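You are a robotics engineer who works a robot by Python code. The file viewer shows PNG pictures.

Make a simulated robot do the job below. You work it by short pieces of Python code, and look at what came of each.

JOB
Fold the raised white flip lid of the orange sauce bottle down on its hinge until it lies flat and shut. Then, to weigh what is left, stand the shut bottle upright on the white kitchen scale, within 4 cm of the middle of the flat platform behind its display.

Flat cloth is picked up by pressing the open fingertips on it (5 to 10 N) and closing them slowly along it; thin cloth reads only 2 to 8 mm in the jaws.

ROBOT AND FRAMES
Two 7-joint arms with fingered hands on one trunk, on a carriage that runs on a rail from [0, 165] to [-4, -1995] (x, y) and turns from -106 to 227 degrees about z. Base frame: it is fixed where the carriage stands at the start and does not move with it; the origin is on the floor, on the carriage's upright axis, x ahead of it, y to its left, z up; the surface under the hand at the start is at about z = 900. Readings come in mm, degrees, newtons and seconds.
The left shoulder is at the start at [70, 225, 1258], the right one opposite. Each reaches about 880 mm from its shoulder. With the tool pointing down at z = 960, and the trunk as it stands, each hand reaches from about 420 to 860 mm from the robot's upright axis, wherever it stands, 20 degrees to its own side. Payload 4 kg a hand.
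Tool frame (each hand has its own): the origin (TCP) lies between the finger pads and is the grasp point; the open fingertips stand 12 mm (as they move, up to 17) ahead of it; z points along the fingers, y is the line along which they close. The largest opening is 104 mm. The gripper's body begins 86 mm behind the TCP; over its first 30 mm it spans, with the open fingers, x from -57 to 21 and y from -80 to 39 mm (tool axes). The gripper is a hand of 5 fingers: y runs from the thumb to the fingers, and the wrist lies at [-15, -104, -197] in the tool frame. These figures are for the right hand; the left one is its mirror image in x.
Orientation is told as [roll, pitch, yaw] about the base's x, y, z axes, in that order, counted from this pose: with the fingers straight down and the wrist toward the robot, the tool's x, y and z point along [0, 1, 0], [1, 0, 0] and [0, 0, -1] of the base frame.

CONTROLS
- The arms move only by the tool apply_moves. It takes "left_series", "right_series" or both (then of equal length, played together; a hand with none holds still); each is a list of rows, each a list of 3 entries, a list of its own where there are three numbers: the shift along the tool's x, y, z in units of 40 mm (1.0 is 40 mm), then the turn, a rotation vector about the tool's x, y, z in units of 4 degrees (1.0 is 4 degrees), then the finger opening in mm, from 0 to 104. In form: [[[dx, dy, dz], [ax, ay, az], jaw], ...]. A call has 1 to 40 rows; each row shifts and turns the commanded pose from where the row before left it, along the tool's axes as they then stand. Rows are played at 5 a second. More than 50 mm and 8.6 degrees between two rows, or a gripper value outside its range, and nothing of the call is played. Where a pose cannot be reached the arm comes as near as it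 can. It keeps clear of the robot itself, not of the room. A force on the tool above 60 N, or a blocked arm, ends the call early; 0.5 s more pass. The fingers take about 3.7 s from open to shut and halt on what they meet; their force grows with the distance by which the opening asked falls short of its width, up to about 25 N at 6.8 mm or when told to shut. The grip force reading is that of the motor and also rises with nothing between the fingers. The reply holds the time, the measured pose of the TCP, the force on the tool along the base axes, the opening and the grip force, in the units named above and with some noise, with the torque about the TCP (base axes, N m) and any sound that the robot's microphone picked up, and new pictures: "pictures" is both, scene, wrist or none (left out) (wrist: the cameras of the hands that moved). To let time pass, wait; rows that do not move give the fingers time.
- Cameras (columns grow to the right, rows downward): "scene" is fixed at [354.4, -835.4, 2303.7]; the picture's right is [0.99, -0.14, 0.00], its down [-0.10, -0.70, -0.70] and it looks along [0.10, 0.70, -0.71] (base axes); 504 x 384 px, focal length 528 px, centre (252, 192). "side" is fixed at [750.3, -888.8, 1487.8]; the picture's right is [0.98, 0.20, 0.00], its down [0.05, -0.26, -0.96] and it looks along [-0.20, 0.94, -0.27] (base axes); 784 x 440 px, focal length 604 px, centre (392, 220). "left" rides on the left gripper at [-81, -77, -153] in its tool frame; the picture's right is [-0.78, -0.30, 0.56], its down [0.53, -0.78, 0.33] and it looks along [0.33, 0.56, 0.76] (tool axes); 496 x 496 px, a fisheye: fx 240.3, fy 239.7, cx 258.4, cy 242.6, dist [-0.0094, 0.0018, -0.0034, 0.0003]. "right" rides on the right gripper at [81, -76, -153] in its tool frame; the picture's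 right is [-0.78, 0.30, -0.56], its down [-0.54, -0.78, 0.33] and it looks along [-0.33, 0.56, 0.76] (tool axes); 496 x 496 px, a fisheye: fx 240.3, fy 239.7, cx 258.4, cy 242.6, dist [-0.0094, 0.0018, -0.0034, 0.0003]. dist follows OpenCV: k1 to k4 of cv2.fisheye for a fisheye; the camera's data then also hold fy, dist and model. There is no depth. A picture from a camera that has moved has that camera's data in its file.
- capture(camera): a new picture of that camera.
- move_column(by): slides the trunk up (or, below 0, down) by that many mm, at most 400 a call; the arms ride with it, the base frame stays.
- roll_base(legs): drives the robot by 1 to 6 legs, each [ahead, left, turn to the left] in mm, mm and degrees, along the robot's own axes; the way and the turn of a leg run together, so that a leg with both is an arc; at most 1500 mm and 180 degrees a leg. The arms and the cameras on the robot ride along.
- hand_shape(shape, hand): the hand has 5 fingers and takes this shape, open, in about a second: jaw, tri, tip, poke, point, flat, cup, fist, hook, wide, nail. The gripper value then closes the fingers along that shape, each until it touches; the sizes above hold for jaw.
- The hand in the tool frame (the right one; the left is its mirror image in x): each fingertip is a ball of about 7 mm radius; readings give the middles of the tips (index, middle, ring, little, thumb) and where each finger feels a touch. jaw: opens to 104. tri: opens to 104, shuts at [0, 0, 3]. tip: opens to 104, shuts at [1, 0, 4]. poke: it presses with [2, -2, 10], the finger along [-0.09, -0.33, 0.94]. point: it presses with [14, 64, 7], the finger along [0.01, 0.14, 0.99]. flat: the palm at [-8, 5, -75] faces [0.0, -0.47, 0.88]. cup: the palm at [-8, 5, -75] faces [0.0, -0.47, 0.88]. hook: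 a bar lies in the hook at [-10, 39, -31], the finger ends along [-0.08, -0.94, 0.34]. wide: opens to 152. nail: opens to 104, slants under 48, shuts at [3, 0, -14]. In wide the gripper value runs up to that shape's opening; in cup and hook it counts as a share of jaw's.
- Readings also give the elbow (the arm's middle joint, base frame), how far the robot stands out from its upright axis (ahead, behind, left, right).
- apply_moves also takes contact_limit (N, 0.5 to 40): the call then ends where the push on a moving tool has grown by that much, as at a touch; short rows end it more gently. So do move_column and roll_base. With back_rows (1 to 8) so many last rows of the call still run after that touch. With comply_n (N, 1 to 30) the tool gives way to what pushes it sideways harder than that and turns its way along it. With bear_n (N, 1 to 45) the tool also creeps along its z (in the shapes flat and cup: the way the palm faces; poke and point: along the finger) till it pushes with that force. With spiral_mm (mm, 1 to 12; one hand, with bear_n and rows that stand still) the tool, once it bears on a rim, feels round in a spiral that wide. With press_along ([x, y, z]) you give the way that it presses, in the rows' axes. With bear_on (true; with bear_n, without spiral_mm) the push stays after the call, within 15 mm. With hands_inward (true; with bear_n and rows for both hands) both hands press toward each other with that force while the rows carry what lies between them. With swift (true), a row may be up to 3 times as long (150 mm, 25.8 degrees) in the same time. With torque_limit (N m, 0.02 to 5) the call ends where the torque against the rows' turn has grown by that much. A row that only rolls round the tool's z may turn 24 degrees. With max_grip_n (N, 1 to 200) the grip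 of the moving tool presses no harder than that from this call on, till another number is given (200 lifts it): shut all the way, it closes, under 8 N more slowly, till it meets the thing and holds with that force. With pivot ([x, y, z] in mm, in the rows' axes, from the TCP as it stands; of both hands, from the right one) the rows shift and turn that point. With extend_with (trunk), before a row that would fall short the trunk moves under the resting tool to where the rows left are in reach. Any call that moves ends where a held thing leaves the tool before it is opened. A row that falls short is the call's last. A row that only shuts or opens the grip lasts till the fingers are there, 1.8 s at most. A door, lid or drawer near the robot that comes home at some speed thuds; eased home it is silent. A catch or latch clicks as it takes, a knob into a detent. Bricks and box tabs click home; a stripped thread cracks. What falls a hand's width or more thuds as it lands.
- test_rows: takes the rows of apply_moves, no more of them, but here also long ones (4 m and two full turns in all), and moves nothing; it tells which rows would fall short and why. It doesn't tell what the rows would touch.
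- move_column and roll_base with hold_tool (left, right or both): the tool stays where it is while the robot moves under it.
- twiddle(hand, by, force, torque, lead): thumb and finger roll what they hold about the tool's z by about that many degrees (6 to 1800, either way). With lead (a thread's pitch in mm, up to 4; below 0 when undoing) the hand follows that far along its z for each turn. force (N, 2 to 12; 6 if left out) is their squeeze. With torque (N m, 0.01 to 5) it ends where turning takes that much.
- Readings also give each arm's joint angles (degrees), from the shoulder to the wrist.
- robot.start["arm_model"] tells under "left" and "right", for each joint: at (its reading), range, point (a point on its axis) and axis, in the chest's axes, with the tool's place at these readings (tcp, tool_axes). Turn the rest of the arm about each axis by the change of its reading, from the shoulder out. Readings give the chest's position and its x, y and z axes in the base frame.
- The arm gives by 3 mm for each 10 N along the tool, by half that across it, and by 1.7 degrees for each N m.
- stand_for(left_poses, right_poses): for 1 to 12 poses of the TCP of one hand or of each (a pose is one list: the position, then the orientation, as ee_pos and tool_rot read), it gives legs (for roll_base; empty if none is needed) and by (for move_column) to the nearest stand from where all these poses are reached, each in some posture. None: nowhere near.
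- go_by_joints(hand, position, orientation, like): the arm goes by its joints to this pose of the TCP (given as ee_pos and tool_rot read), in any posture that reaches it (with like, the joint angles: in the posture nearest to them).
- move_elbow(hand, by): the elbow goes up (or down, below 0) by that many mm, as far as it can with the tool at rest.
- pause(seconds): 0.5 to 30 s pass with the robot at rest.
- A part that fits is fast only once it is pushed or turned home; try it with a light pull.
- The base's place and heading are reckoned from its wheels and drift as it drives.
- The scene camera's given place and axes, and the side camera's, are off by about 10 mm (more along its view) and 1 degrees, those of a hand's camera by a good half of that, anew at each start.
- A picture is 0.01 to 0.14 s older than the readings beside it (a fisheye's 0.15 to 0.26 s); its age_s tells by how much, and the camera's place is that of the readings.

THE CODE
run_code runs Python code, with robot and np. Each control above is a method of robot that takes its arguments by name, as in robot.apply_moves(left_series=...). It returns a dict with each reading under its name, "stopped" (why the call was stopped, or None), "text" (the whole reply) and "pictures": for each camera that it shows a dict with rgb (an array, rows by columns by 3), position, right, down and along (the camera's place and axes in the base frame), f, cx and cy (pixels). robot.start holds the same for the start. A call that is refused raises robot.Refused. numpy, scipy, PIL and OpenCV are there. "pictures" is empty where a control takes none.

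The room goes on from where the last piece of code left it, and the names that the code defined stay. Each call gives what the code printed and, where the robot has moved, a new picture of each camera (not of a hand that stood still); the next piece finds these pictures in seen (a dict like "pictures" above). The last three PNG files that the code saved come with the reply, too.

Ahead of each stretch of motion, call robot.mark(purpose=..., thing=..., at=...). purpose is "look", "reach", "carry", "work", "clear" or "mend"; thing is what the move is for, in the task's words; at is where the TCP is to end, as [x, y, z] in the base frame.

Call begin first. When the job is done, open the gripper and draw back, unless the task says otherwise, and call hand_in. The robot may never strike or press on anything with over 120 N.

Request:
begin()

```text
The code runs in /workdir/runs/start0.
time: 0.0
left_ee_pos: [659.5, 225.6, 1280.7]
left_tool_rot: [0.0, 0.0, 0.0]
left_contact_force: [-0.3, -0.6, 0.1]
left_wrist_torque: [-0.03, 0.03, -0.03]
left_finger_gap: 103.7
left_finger_force: 0.0
left_shape: jaw
left_fingertips: [[-6.5, 57.7, 2.8], [11.2, 58.5, 4.5], [28.4, 60.2, 0.3], [42.8, 56.6, -19.2], [0.2, -59.2, 2.6]]
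left_joint angles: [94.0, 35.0, -56.0, 79.4, 61.2, -97.2, 34.5]
left_elbow: [357.7, 407.2, 1287.6]
right_ee_pos: [604.4, -72.6, 1281.6]
right_tool_rot: [-0.1, 0.0, 0.0]
right_contact_force: [0.1, 0.7, 0.0]
right_wrist_torque: [-0.01, -0.04, 0.02]
right_finger_gap: 103.7
right_finger_force: 0.0
right_shape: jaw
right_fingertips: [[6.0, 58.1, 2.8], [-11.9, 59.7, 3.7], [-28.1, 59.1, 0.6], [-43.1, 57.5, -19.6], [-0.1, -59.0, 2.2]]
right_joint angles: [105.7, 25.3, -73.7, 88.2, -109.4, 95.9, -120.9]
right_elbow: [373.5, -350.8, 1348.0]
trunk travel left (down, up): [-753.0, 187.0]
robot x, y, heading: [-3.4, 2.0, -0.0]
stands out: [736.0, 228.0, 487.0, 2215.0]
chest position: [1.1, 0.6, 1258.1]
chest axes: [[1.0, 0.0, 0.0], [0.0, 1.0, 0.0], [0.0, 0.0, 1.0]]
at 0 s; pictures: scene, right, left, side
```

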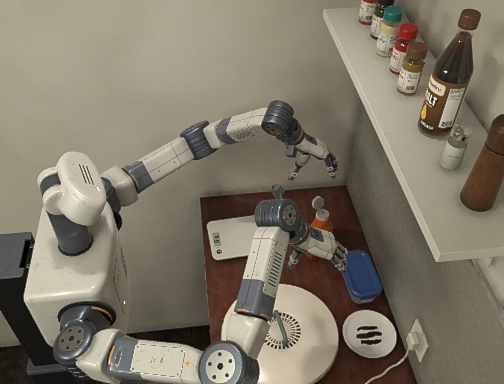

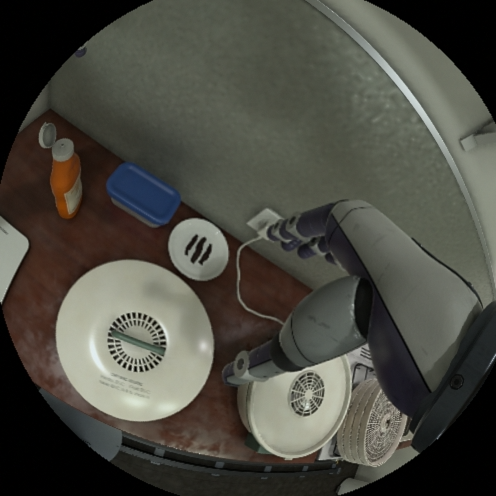

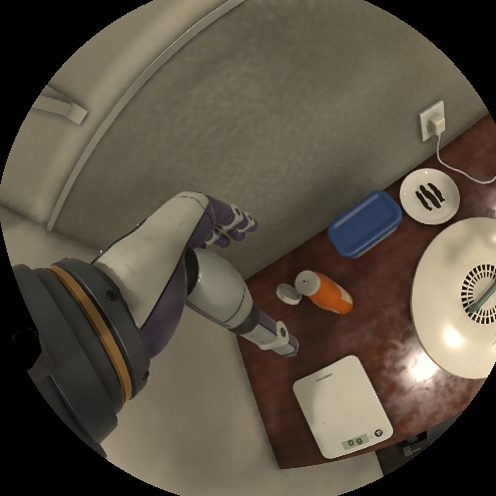

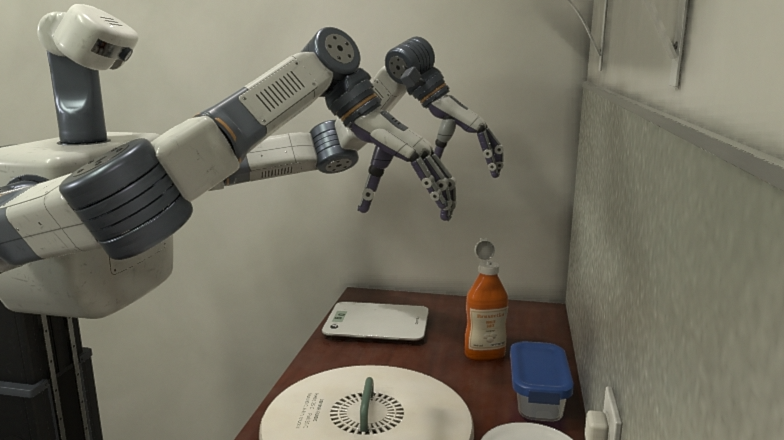

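```python
from PIL import Image
import cv2, json
S=robot.start
print(S.keys())
for k,v in S['pictures'].items():
    print(k,{a:(b if a!='rgb' else b.shape) for a,b in v.items()})
print(S['arm_model'])
def crop(p,box,s,name):
    im=Image.fromarray(p['rgb'] if isinstance(p,dict) else p).crop(box)
    im=im.resize((im.width*s,im.height*s),Image.BICUBIC); im.save(name); return im
P=S['pictures']
crop(P['side'],(440,225,540,375),7,'a.png')
crop(P['left'],(260,250,370,330),9,'b.png')
crop(P['right'],(20,110,110,230),8,'c.png')
```

```text
dict_keys(['stopped', 'text', 'time', 'left_ee_pos', 'left_tool_rot', 'left_contact_force', 'left_wrist_torque', 'left_finger_gap', 'left_finger_force', 'left_shape', 'left_fingertips', 'left_joint angles', 'left_elbow', 'right_ee_pos', 'right_tool_rot', 'right_contact_force', 'right_wrist_torque', 'right_finger_gap', 'right_finger_force', 'right_shape', 'right_fingertips', 'right_joint angles', 'right_elbow', 'trunk travel left (down, up)', 'robot x, y, heading', 'stands out', 'chest position', 'chest axes', 'pictures', 'arm_model'])
scene {'position': array([ 354.4, -835.4, 2303.7]), 'right': array([ 0.9905, -0.1372,  0.    ]), 'down': array([-0.0974, -0.7028, -0.7047]), 'along': array([ 0.0967,  0.698 , -0.7095]), 'f': 527.5, 'cx': 252.0, 'cy': 192.0, 'age_s': 0.061, 'rgb': (384, 504, 3)}
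right {'position': array([ 527. ,    7.3, 1434.1]), 'right': array([ 0.2977, -0.7755,  0.5567]), 'down': array([-0.7761, -0.5363, -0.332 ]), 'along': array([ 0.556 , -0.3332, -0.7616]), 'f': 240.3, 'cx': 258.4, 'cy': 242.6, 'fy': 239.7, 'dist': array([-0.0094,  0.0018, -0.0034,  0.0003]), 'model': 'fisheye', 'age_s': 0.229, 'rgb': (496, 496, 3)}
left {'position': array([ 583.5,  143.3, 1433.2]), 'right': array([-0.2974, -0.7766, -0.5553]), 'down': array([-0.7781,  0.5342, -0.3304]), 'along': array([ 0.5533,  0.3338, -0.7632]), 'f': 240.3, 'cx': 258.4, 'cy': 242.6, 'fy': 239.7, 'dist': array([-0.0094,  0.0018, -0.0034,  0.0003]), 'model': 'fisheye', 'age_s': 0.232, 'rgb': (496, 496, 3)}
side {'position': array([ 750.3, -888.8, 1487.8]), 'right': array([0.9792, 0.2028, 0.    ]), 'down': array([ 0.0545, -0.263 , -0.9632]), 'along': array([-0.1954,  0.9432, -0.2686]), 'f': 604.4, 'cx': 392.0, 'cy': 220.0, 'age_s': 0.049, 'rgb': (440, 784, 3)}
{'left': {'at': [94.03, 34.96, -55.96, 79.41, 61.25, -97.22, 34.54], 'range': [[-66.0, 170.0], [-23.0, 147.0], [-147.0, 147.0], [2.0, 144.0], [-164.0, 164.0], [-115.0, 115.0], [-172.0, 172.0]], 'point': [[70.0, 155.0, 0.0], [70.0, 225.0, 0.0], [153.4, 283.4, 5.9], [356.6, 406.2, 31.4], [430.2, 362.4, 91.0], [555.8, 240.0, 219.9], [588.9, 240.0, 176.0]], 'axis': [[0.0, -1.0, 0.0], [-0.0703, 0.0, 0.9975], [-0.8176, -0.5729, -0.0576], [0.3782, -0.4588, -0.8041], [-0.577, 0.5624, -0.5923], [-0.4527, -0.8238, -0.3411], [-0.6018, 0.0, 0.7986]], 'slides': [False, False, False, False, False, False, False], 'tcp': [660.2, 225.0, 22.7], 'tool_axes': [[-0.0001, 1.0, -0.0001], [1.0, 0.0001, 0.0], [0.0, -0.0001, -1.0]]}, 'right': {'at': [105.7, 25.28, -73.7, 88.19, -109.44, 95.86, -120.86], 'range': [[-66.0, 170.0], [-23.0, 147.0], [-147.0, 147.0],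 [2.0, 144.0], [-164.0, 164.0], [-115.0, 115.0], [-172.0, 172.0]], 'point': [[70.0, -155.0, 0.0], [70.0, -225.0, 0.0], [158.8, -268.6, 25.0], [372.3, -352.8, 90.8], [424.9, -274.5, 135.3], [500.2, -88.6, 219.8], [533.3, -88.6, 175.9]], 'axis': [[0.0, -1.0, 0.0], [0.2706, 0.0, -0.9627], [0.8705, -0.427, 0.2447], [-0.3751, -0.2538, 0.8916], [0.346, 0.854, 0.3886], [-0.6861, 0.5128, -0.5161], [0.6014, 0.0005, -0.799]], 'slides': [False, False, False, False, False, False, False], 'tcp': [604.5, -73.5, 22.5], 'tool_axes': [[-0.0005, 1.0, 0.0002], [1.0, 0.0005, -0.0006], [-0.0006, 0.0002, -1.0]]}}
at 0 s; pictures: a.png, b.png, c.png
```

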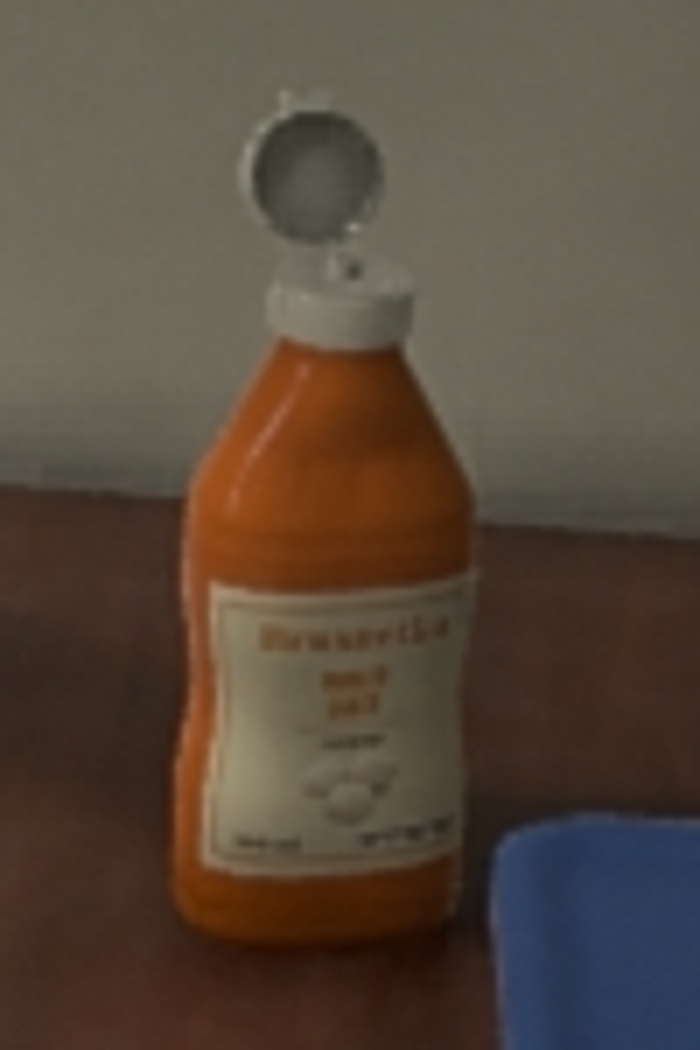

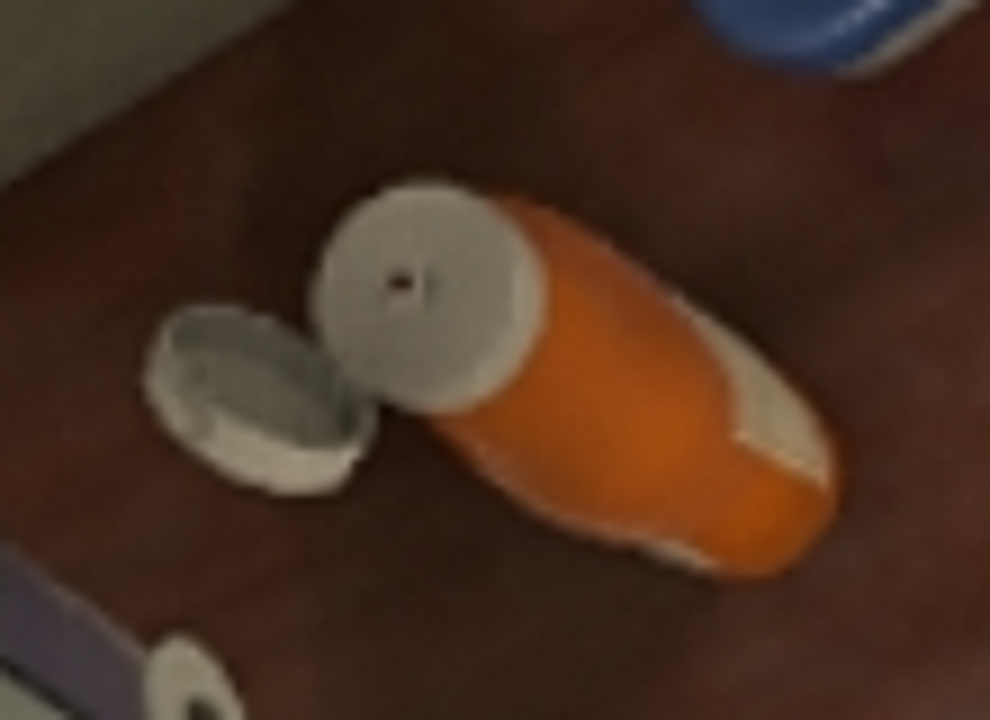

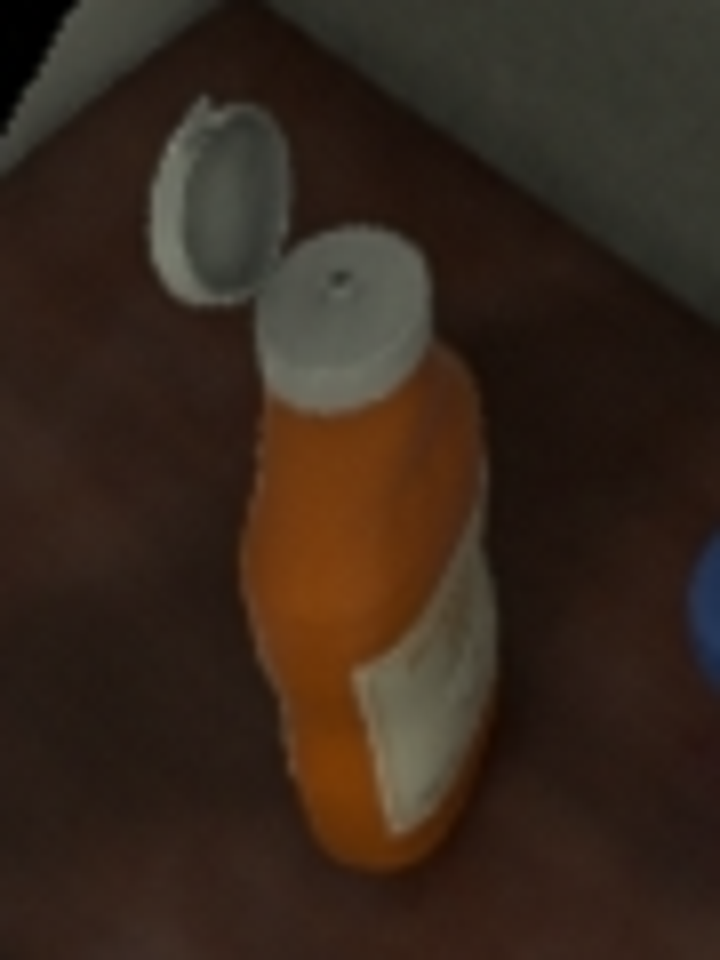

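```python
from scipy.spatial.transform import Rotation as Rot
from scipy.optimize import least_squares
np.set_printoptions(precision=2,suppress=True,linewidth=160)
def ray(p,u,v):
    x=(u-p['cx'])/p['f']; y=(v-p['cy'])/p.get('fy',p['f'])
    if p.get('model')=='fisheye':
        td=np.hypot(x,y); k=p['dist']; t=td
        for _ in range(20):
            t=td/(1+k[0]*t**2+k[1]*t**4+k[2]*t**6+k[3]*t**8)
        d=np.array([x/td*np.sin(t),y/td*np.sin(t),np.cos(t)])
    else:
        d=np.array([x,y,1.]); d/=np.linalg.norm(d)
    D=d[0]*p['right']+d[1]*p['down']+d[2]*p['along']
    return np.array(p['position'],float),D/np.linalg.norm(D)
def proj(p,X):
    X=np.asarray(X,float)-p['position']
    x=X@p['right'];y=X@p['down'];z=X@p['along']
    if p.get('model')=='fisheye':
        r=np.hypot(x,y)+1e-9; t=np.arctan2(r,z);k=p['dist']
        td=t*(1+k[0]*t**2+k[1]*t**4+k[2]*t**6+k[3]*t**8)
        return np.stack([p['cx']+p['f']*td*x/r,p['cy']+p['fy']*td*y/r],-1)
    return np.stack([p['cx']+p['f']*x/z,p['cy']+p['f']*y/z],-1)
def tri(obs):
    A=np.zeros((3,3));b=np.zeros(3)
    for p,u,v in obs:
        o,d=ray(p,u,v);M=np.eye(3)-np.outer(d,d);A+=M;b+=M@o
    X=np.linalg.solve(A,b)
    return X,[proj(p,X)-[u,v] for p,u,v in obs]
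def onz(p,u,v,z):
    o,d=ray(p,u,v);return o+d*(z-o[2])/d[2]
def avgcap(cam,n=6):
    L=[robot.capture(camera=cam)['pictures'][cam] for _ in range(n)]
    q=dict(L[-1]); q['rgb']=np.mean([l['rgb'].astype(float) for l in L],0).round().astype(np.uint8)
    for k in('position','right','down','along'): q[k]=np.mean([l[k] for l in L],0)
    return q
P0={c:avgcap(c) for c in('scene','side','left','right')}
crop(P0['left'],(220,170,496,496),4,'a.png')
crop(P0['side'],(250,220,650,440),3,'b.png')
crop(P0['scene'],(180,170,440,384),5,'c.png')
```

```text
at 0 s; pictures: a.png, b.png, c.png
```

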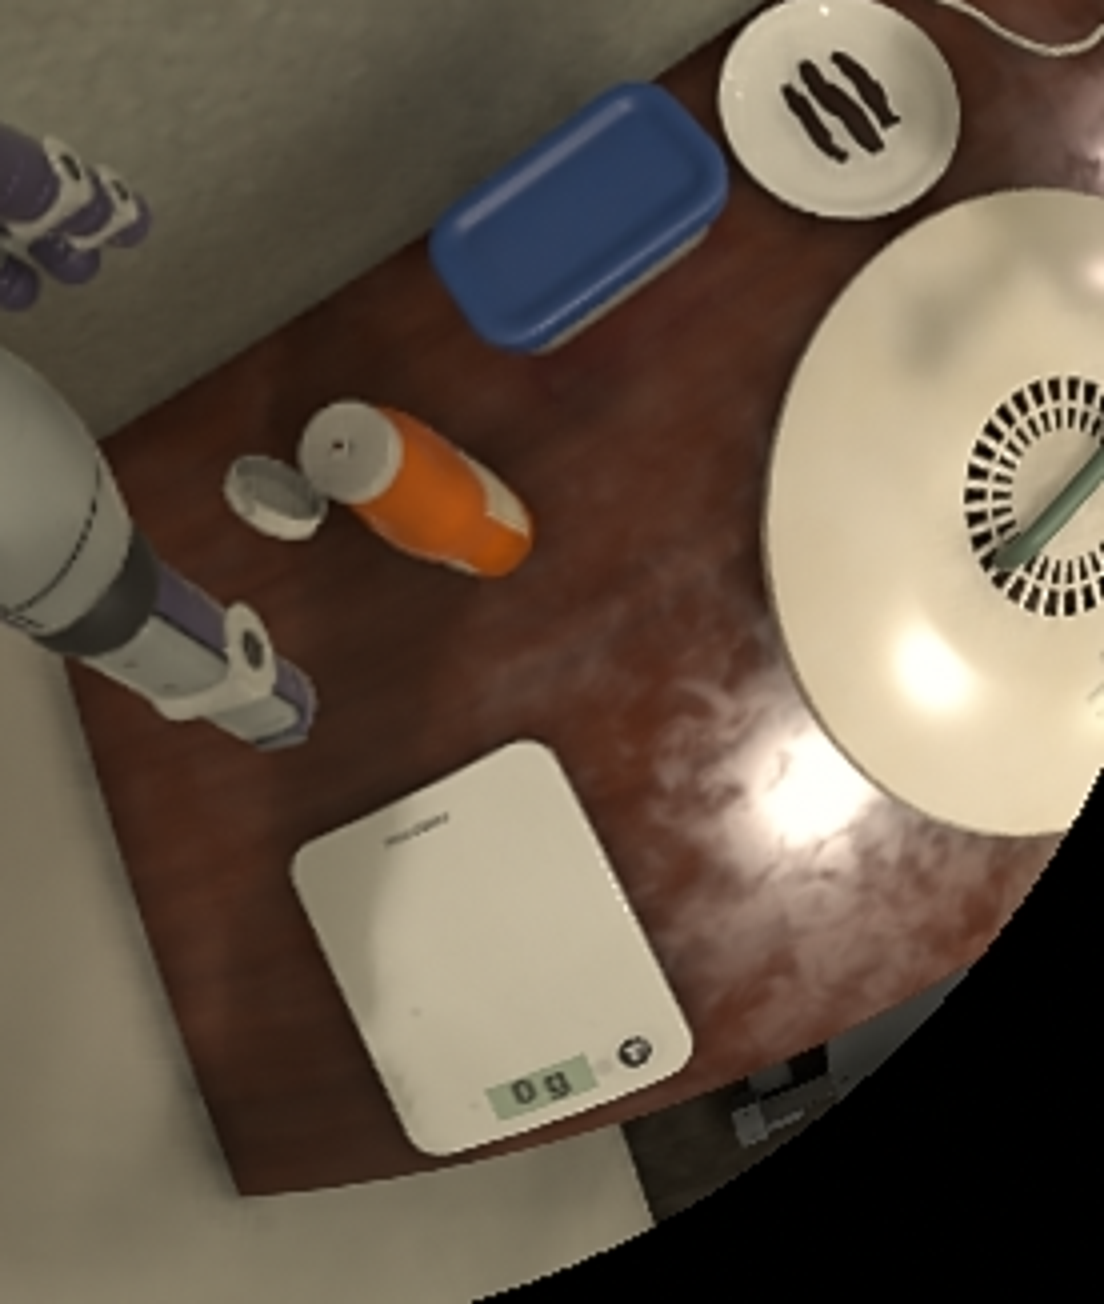

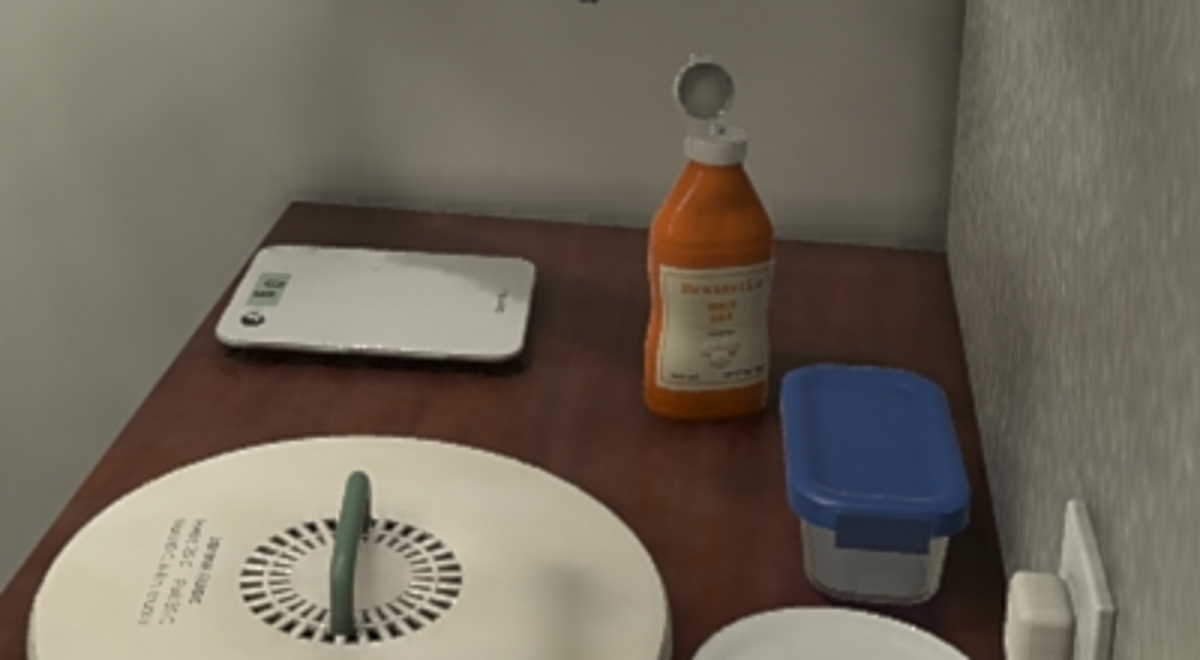

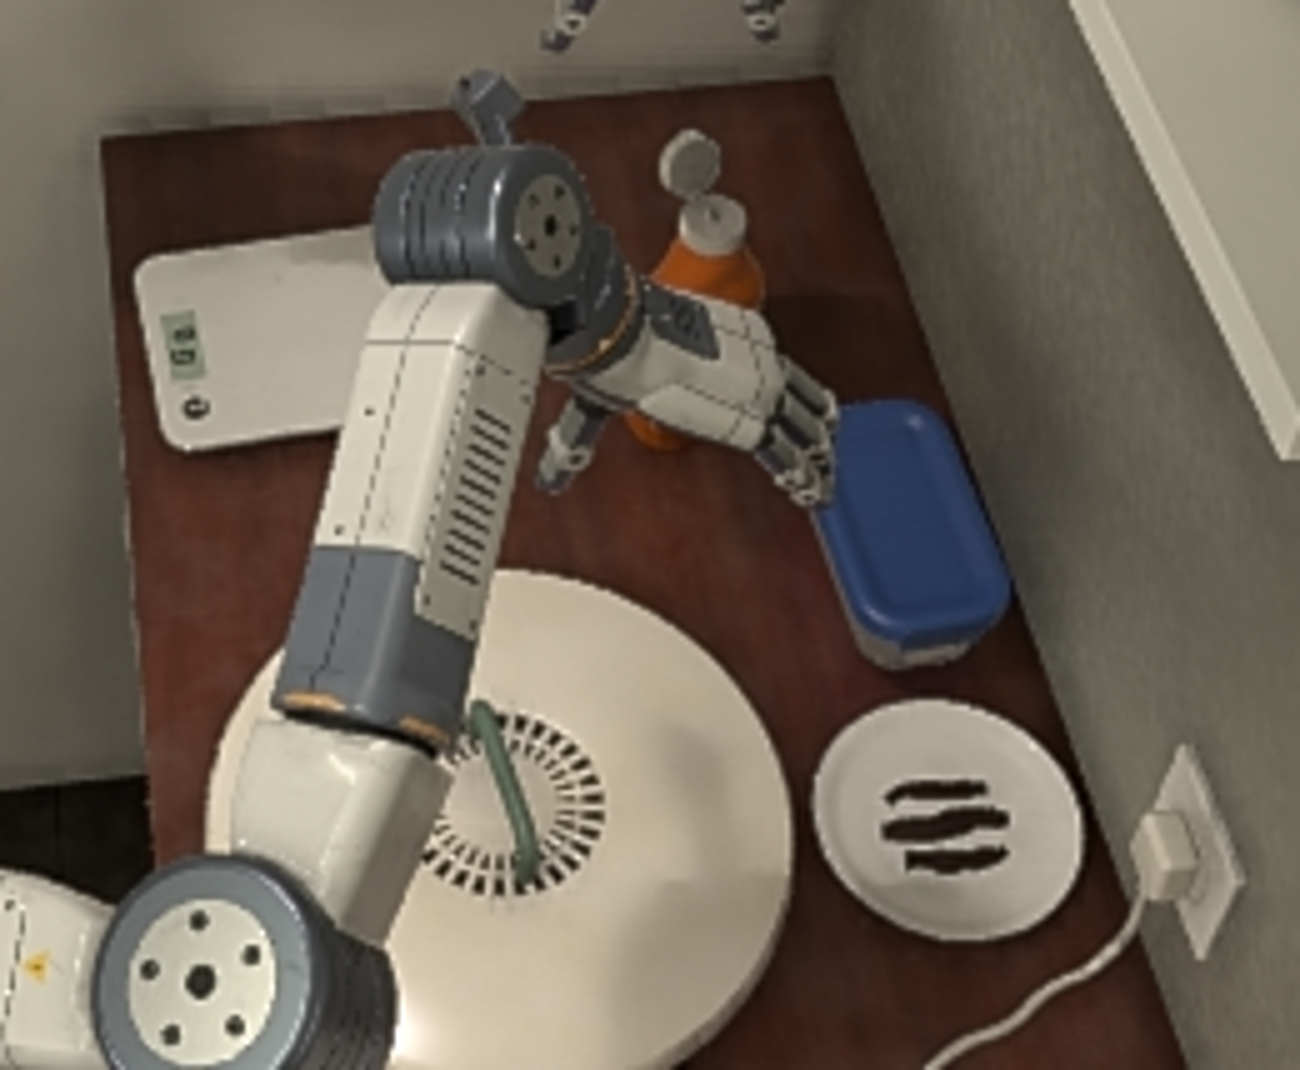

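```python
crop(P0['right'],(0,90,300,430),4,'a.png')
crop(P0['side'],(340,90,520,230),7,'b.png')
crop(P0['left'],(360,80,496,340),5,'c.png')
```

```text
at 0 s; pictures: a.png, b.png, c.png
```

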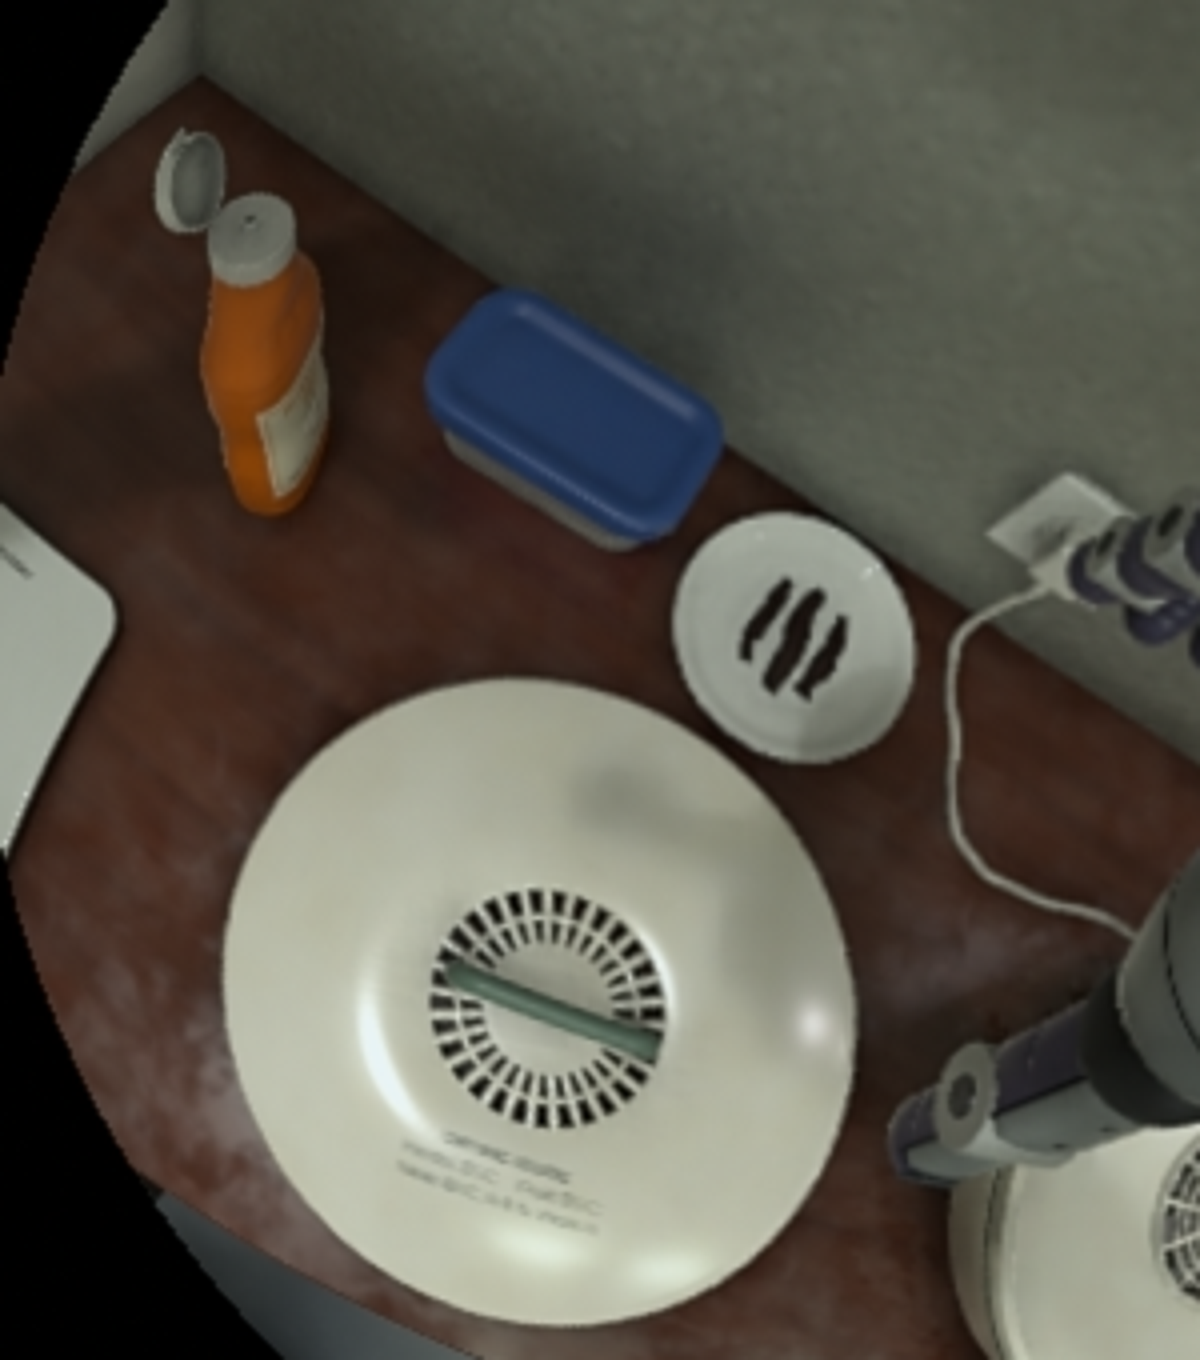

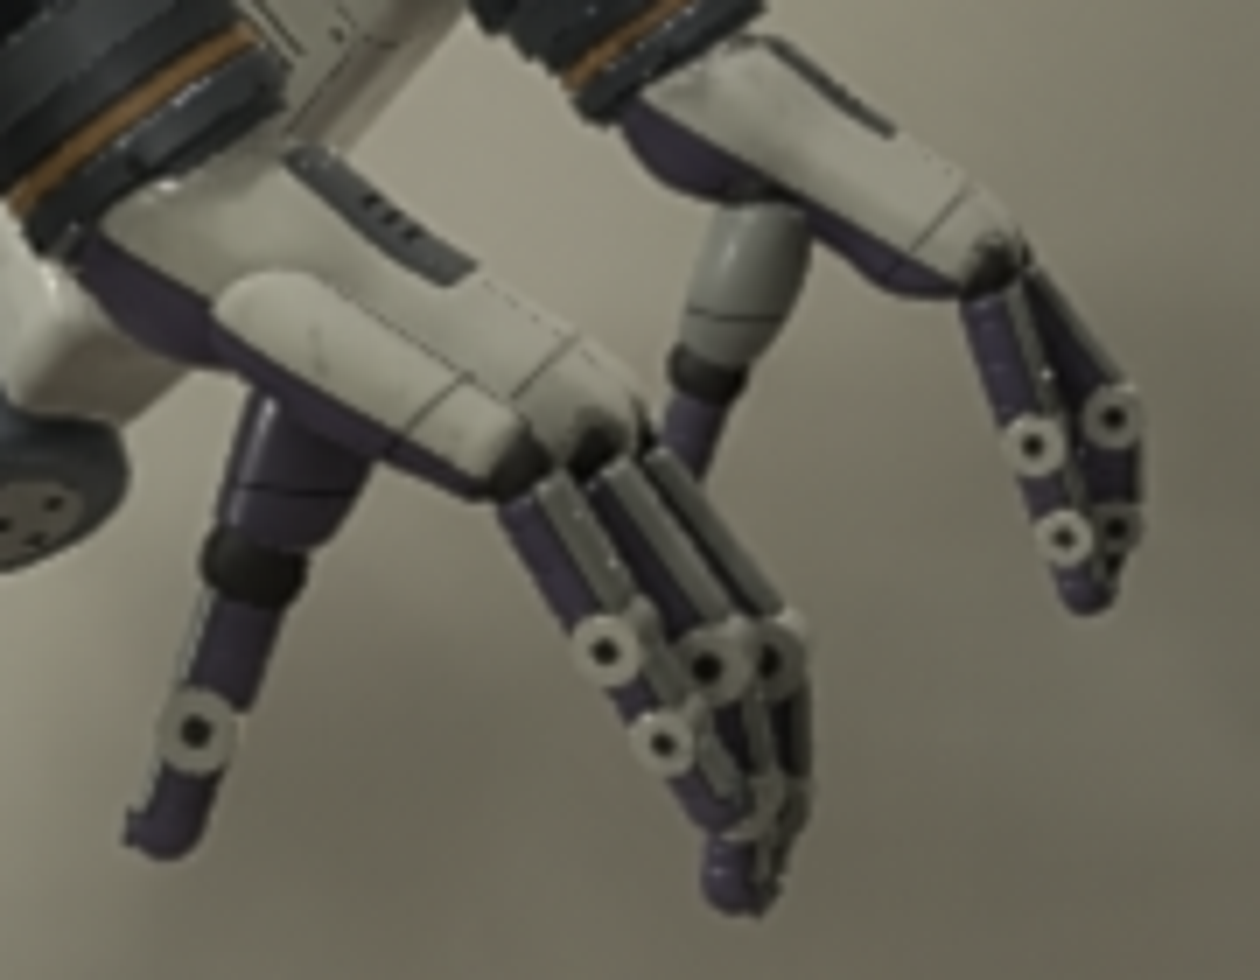

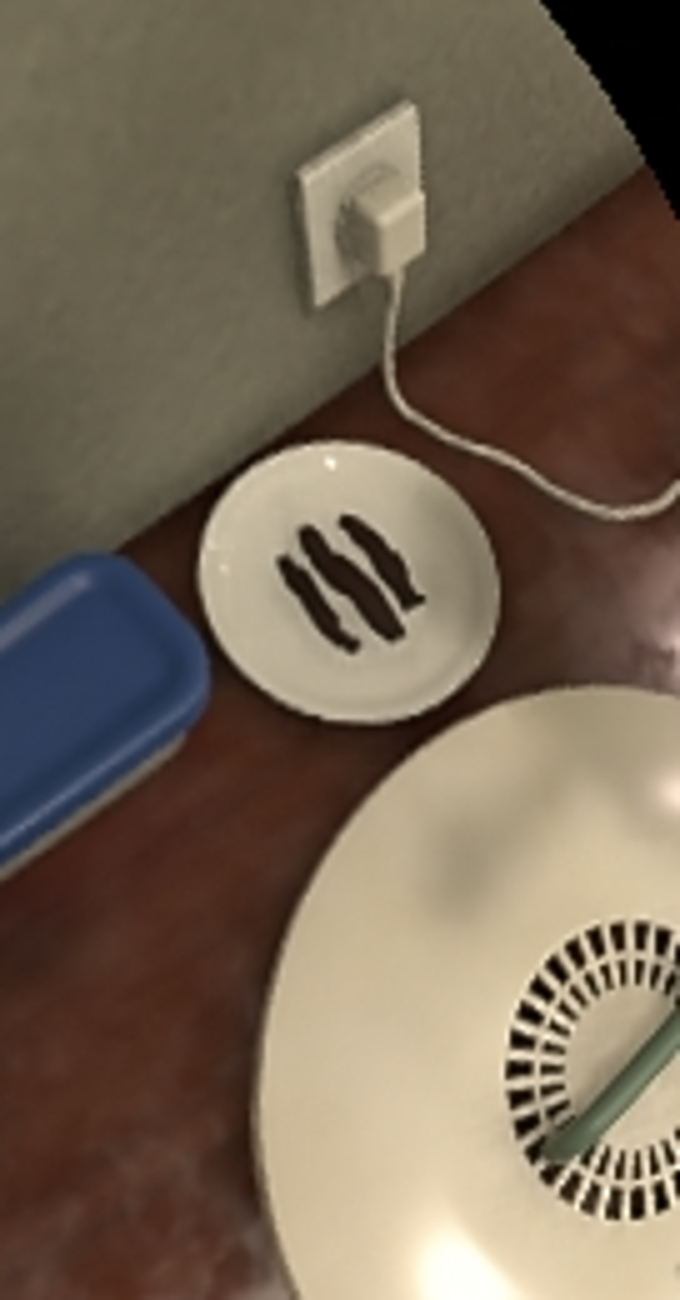

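```python
R0=np.array([[0,1,0],[1,0,0],[0,0,-1.]]).T
def Rm(rpy): return Rot.from_euler('xyz',rpy,degrees=True).as_matrix()@R0
def rpy(R): return Rot.from_matrix(R@R0.T).as_euler('xyz',degrees=True)
def tipsW(r,h):
    return np.array(r[h+'_ee_pos'])+np.array(r[h+'_fingertips'])@Rm(r[h+'_tool_rot']).T
cams=['scene','side','left','right']
def cor(p,c):
    # c: 3 shift (cam axes, mm), 3 rot (cam axes, deg)
    q=dict(p);A=np.stack([p['right'],p['down'],p['along']],1)
    q['position']=p['position']+A@c[:3]
    B=A@Rot.from_rotvec(np.radians(c[3:])).as_matrix()
    q['right'],q['down'],q['along']=B.T
    return q
def L_(x,y):return ('left',P0['left'],220+x/4,170+y/4)
def L2(x,y):return ('left',P0['left'],360+x/5,80+y/5)
def R_(x,y):return ('right',P0['right'],x/4,90+y/4)
def D_(x,y):return ('side',P0['side'],250+x/3,220+y/3)
def D2(x,y):return ('side',P0['side'],340+x/7,90+y/7)
def C_(x,y):return ('scene',P0['scene'],180+x/5,170+y/5)
pts={'nozzle':[('left',P0['left'],304.67,281.44),('right',P0['right'],62.4,144.75),('side',P0['side'],490.3,263.0),C_(714,213)],
'tare':[L_(634,1051),D_(252,319),C_(196,408)],
'disp':[L_(541,1087),D_(269,289),C_(183,345)],
'c1':[L_(241,1196),D_(292,202),C_(101,138)],
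'c2':[D_(946,251),C_(832,75),R_(201,74)],
'plate':[L2(352,583),R_(795,640),C_(945,824)],
'sock1':[L2(300,172),R_(1068,473),C_(1185,745),D_(1073,499)],
'sock2':[L2(410,100),C_(1243,880),D_(1106,607)],
'sock3':[L2(315,308),R_(989,535)],
'logo':[L_(417,829),D_(502,301)],
'tab':[('right',P0['right'],20+215/8,110+102/8),('side',P0['side'],440+305/7,225+97/7),C_(692,130)],
'lab1':[('left',P0['left'],260+738/9,250+435/9),('right',P0['right'],20+355/8,110+672/8),('side',P0['side'],440+210/7,225+583/7)],
'lab2':[('left',P0['left'],260+826/9,250+487/9),('right',P0['right'],20+392/8,110+836/8),('side',P0['side'],440+200/7,225+866/7)],
}
TL=tipsW(S,'left');TR=tipsW(S,'right')
known=[(TR[4],D2(168,828)),(TL[0],D2(1086,588)),(TR[2],D2(733,880)),(TL[4],C_(556,38)),(TR[4],C_(552,480)),(TL[0],C_(765,29)),
 (TL[4],L_(276,706)),(TR[4],R_(930,1138))]
for X,o in known: print(o[0],proj(o[1],X),o[2:])
def BA(pts,known,extra=None):
    names=list(pts)
    X0=np.array([tri([o[1:] for o in pts[n]])[0] for n in names])
    def f(v):
        C={c:v[6*i:6*i+6] for i,c in enumerate(cams)};X=v[24:].reshape(-1,3);r=[]
        for c in cams:
            s=np.array([6,6,10,.6,.6,.6])*(1 if c in('scene','side') else .55)
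            r+=list(C[c]/s)
        for n,x in zip(names,X):
            for c,p,u,w in pts[n]: r+=list((proj(cor(p,C[c]),x)-[u,w])/.5)
        for x,(c,p,u,w) in known:
            r+=list((proj(cor(p,C[c]),x)-[u,w])/(0.8 if c in('scene','side') else 3))
        r.append((X[names.index('c1'),2]-X[names.index('c2'),2])/1)
        return np.array(r)
    s=least_squares(f,np.r_[np.zeros(24),X0.ravel()],loss='soft_l1')
    C={c:s.x[6*i:6*i+6] for i,c in enumerate(cams)}
    return C,dict(zip(names,s.x[24:].reshape(-1,3))),s
CC,XX,s=BA(pts,known)
print(CC);print(s.cost,np.abs(s.fun).max())
for n in XX:print(n,XX[n])
```

```text
side [367.47 202.5 ] (364.0, 208.28571428571428)
side [496.9  170.35] (495.1428571428571, 174.0)
side [447.44 210.47] (444.7142857142857, 215.71428571428572)
scene [286.63 175.38] (291.2, 177.6)
scene [286.91 261.03] (290.4, 266.0)
scene [327.55 173.15] (333.0, 175.8)
left [282.56 358.76] (289.0, 346.5)
right [231.9  356.28] (232.5, 374.5)
{'scene': array([ 2.33, -7.55, 12.92, -0.03, -0.53, -0.31]), 'side': array([ 2.87, -0.85,  7.45,  0.47,  0.09,  0.4 ]), 'left': array([ -4.5 ,   4.05, -12.23,   0.35,  -0.05,  -0.08]), 'right': array([-1.79, -2.77, 13.81,  0.21, -0.16, -0.06])}
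20.61905477731237 3.1092450375906537
nozzle [ 713.22  244.67 1098.76]
tare [385.31 272.5  923.87]
disp [381.68 327.31 922.97]
c1 [336.95 549.59 903.42]
c2 [888.67 543.66 903.31]
plate [795.21 -78.85 905.98]
sock1 [ 883.82 -136.69 1070.67]
sock2 [ 885.81 -216.3  1069.74]
sock3 [ 886.54 -139.39  981.24]
logo [556.6  340.21 922.24]
tab [ 701.71  273.13 1141.02]
lab1 [ 679.91  216.87 1013.37]
lab2 [679.32 217.78 926.56]
at 0 s; pictures: none, as the robot has not moved
```

```python
from PIL import ImageDraw
def over(p,box,s,name,pts=(),lines=(),gain=1.0):
    a=np.clip(p['rgb'].astype(float)*gain,0,255).astype(np.uint8)
    im=Image.fromarray(a).crop(box); im=im.resize((im.width*s,im.height*s),Image.BICUBIC)
    d=ImageDraw.Draw(im)
    for X in pts:
        u=(proj(p,X)-box[:2])*s; d.ellipse([u[0]-3,u[1]-3,u[0]+3,u[1]+3],fill=(0,255,0))
    for Ln in lines:
        u=(proj(p,np.array(Ln))-box[:2])*s; d.line([tuple(x) for x in u],fill=(0,255,255),width=1)
    if name: im.save(name)
    return im
def sph(p,X,r):
    d=X-p['position'];d/=np.linalg.norm(d);a=np.cross(d,[0.1,0.2,1]);a/=np.linalg.norm(a);b=np.cross(d,a)
    t=np.linspace(0,2*np.pi,40)[:,None];return X+r*(np.cos(t)*a+np.sin(t)*b)
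Q={c:cor(P0[c],CC[c]) for c in cams}
over(Q['left'],(170,180,320,370),6,'a.png',TL,[sph(Q['left'],x,7) for x in TL],1.6)
over(Q['right'],(200,190,350,400),6,'b.png',TR,[sph(Q['right'],x,7) for x in TR],1.8)
```

```text
at 0 s; pictures: a.png, b.png
```

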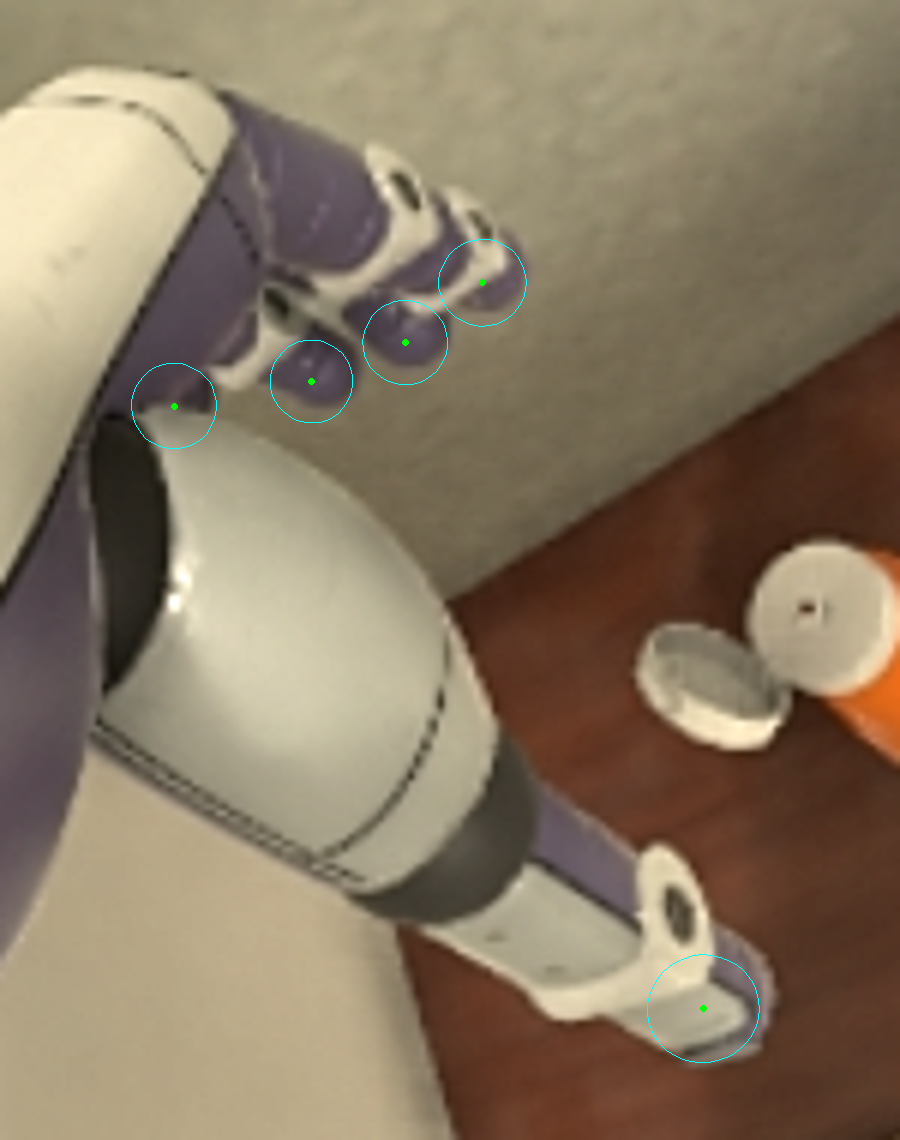

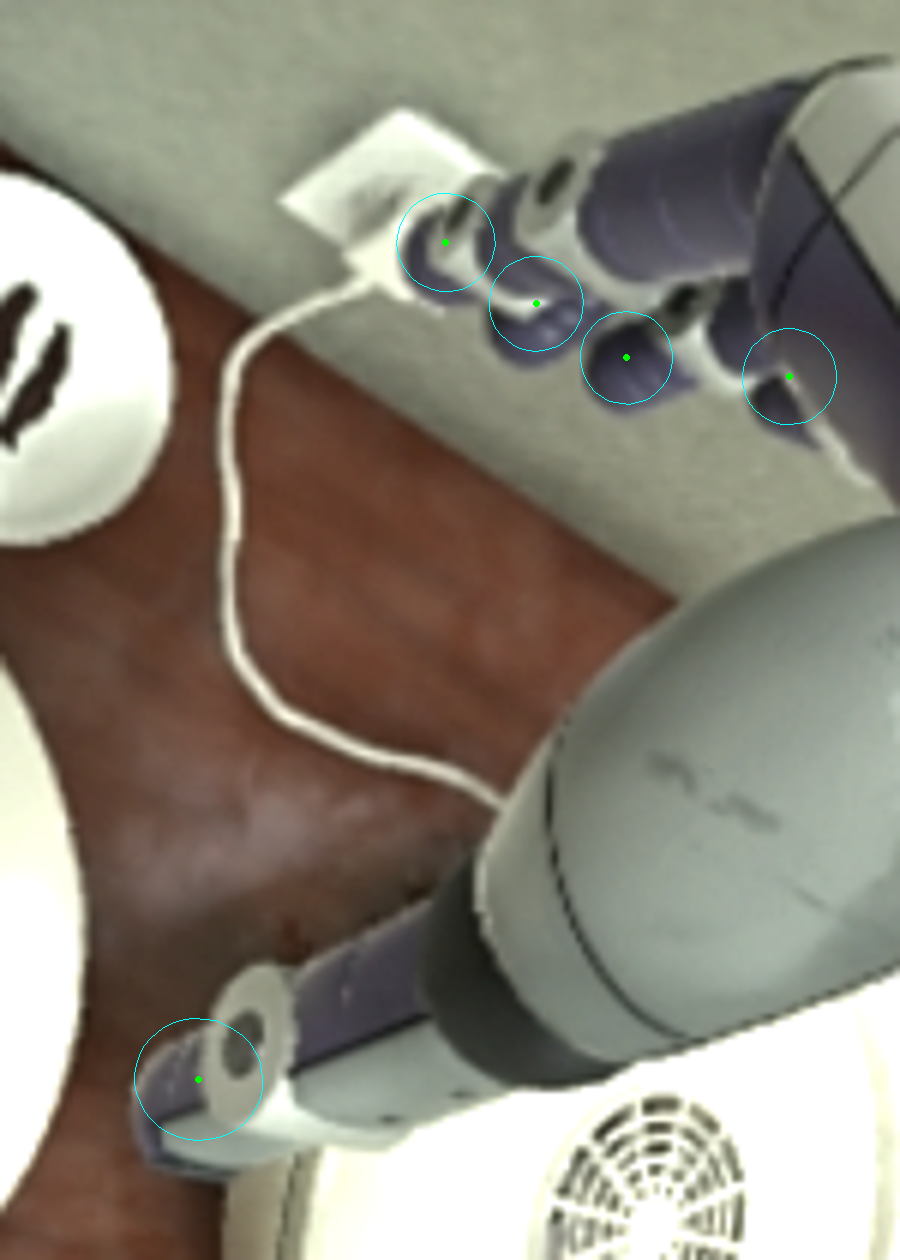

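```python
def L3(x,y):return ('left',P0['left'],170+x/6,180+y/6)
def R3(x,y):return ('right',P0['right'],200+x/6,190+y/6)
known=known[:6]+[(TL[4],L3(712,998)),(TR[4],R3(194,1103)),(TL[0],L3(485,270)),(TL[1],L3(405,327)),(TL[2],L3(312,370)),(TR[0],R3(447,256)),(TR[1],R3(532,322)),(TR[2],R3(630,366))]*2
CC,XX,s=BA(pts,known)
print(CC);print(s.cost,np.abs(s.fun).max())
for n in XX:print(n,XX[n])
Q={c:cor(P0[c],CC[c]) for c in cams}
over(Q['left'],(270,260,340,315),16,'a.png',gain=1.5)
over(Q['right'],(30,115,85,170),18,'b.png',gain=2)
over(Q['side'],(465,230,510,282),20,'c.png',gain=1.7)
```

```text
{'scene': array([ 2.49, -7.56, 14.67, -0.04, -0.53, -0.4 ]), 'side': array([ 2.99, -2.18,  8.04,  0.38,  0.09,  0.34]), 'left': array([ -4.93,   5.81, -11.23,   0.43,  -0.08,  -0.19]), 'right': array([-1.61, -4.34, 14.32,  0.17, -0.27, -0.22])}
22.073675264005352 3.2941486134802744
nozzle [ 713.31  245.93 1098.  ]
tare [385.55 273.26 922.55]
disp [381.89 328.04 921.6 ]
c1 [337.01 550.35 901.63]
c2 [888.99 546.2  901.5 ]
plate [795.77 -77.8  905.58]
sock1 [ 884.27 -135.38 1070.42]
sock2 [ 886.27 -215.05 1069.55]
sock3 [ 886.93 -138.01  981.22]
logo [556.78 341.14 921.01]
tab [ 701.91  274.02 1140.63]
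lab1 [ 680.1   218.   1012.49]
lab2 [679.56 218.87 925.53]
at 0 s; pictures: a.png, b.png, c.png
```

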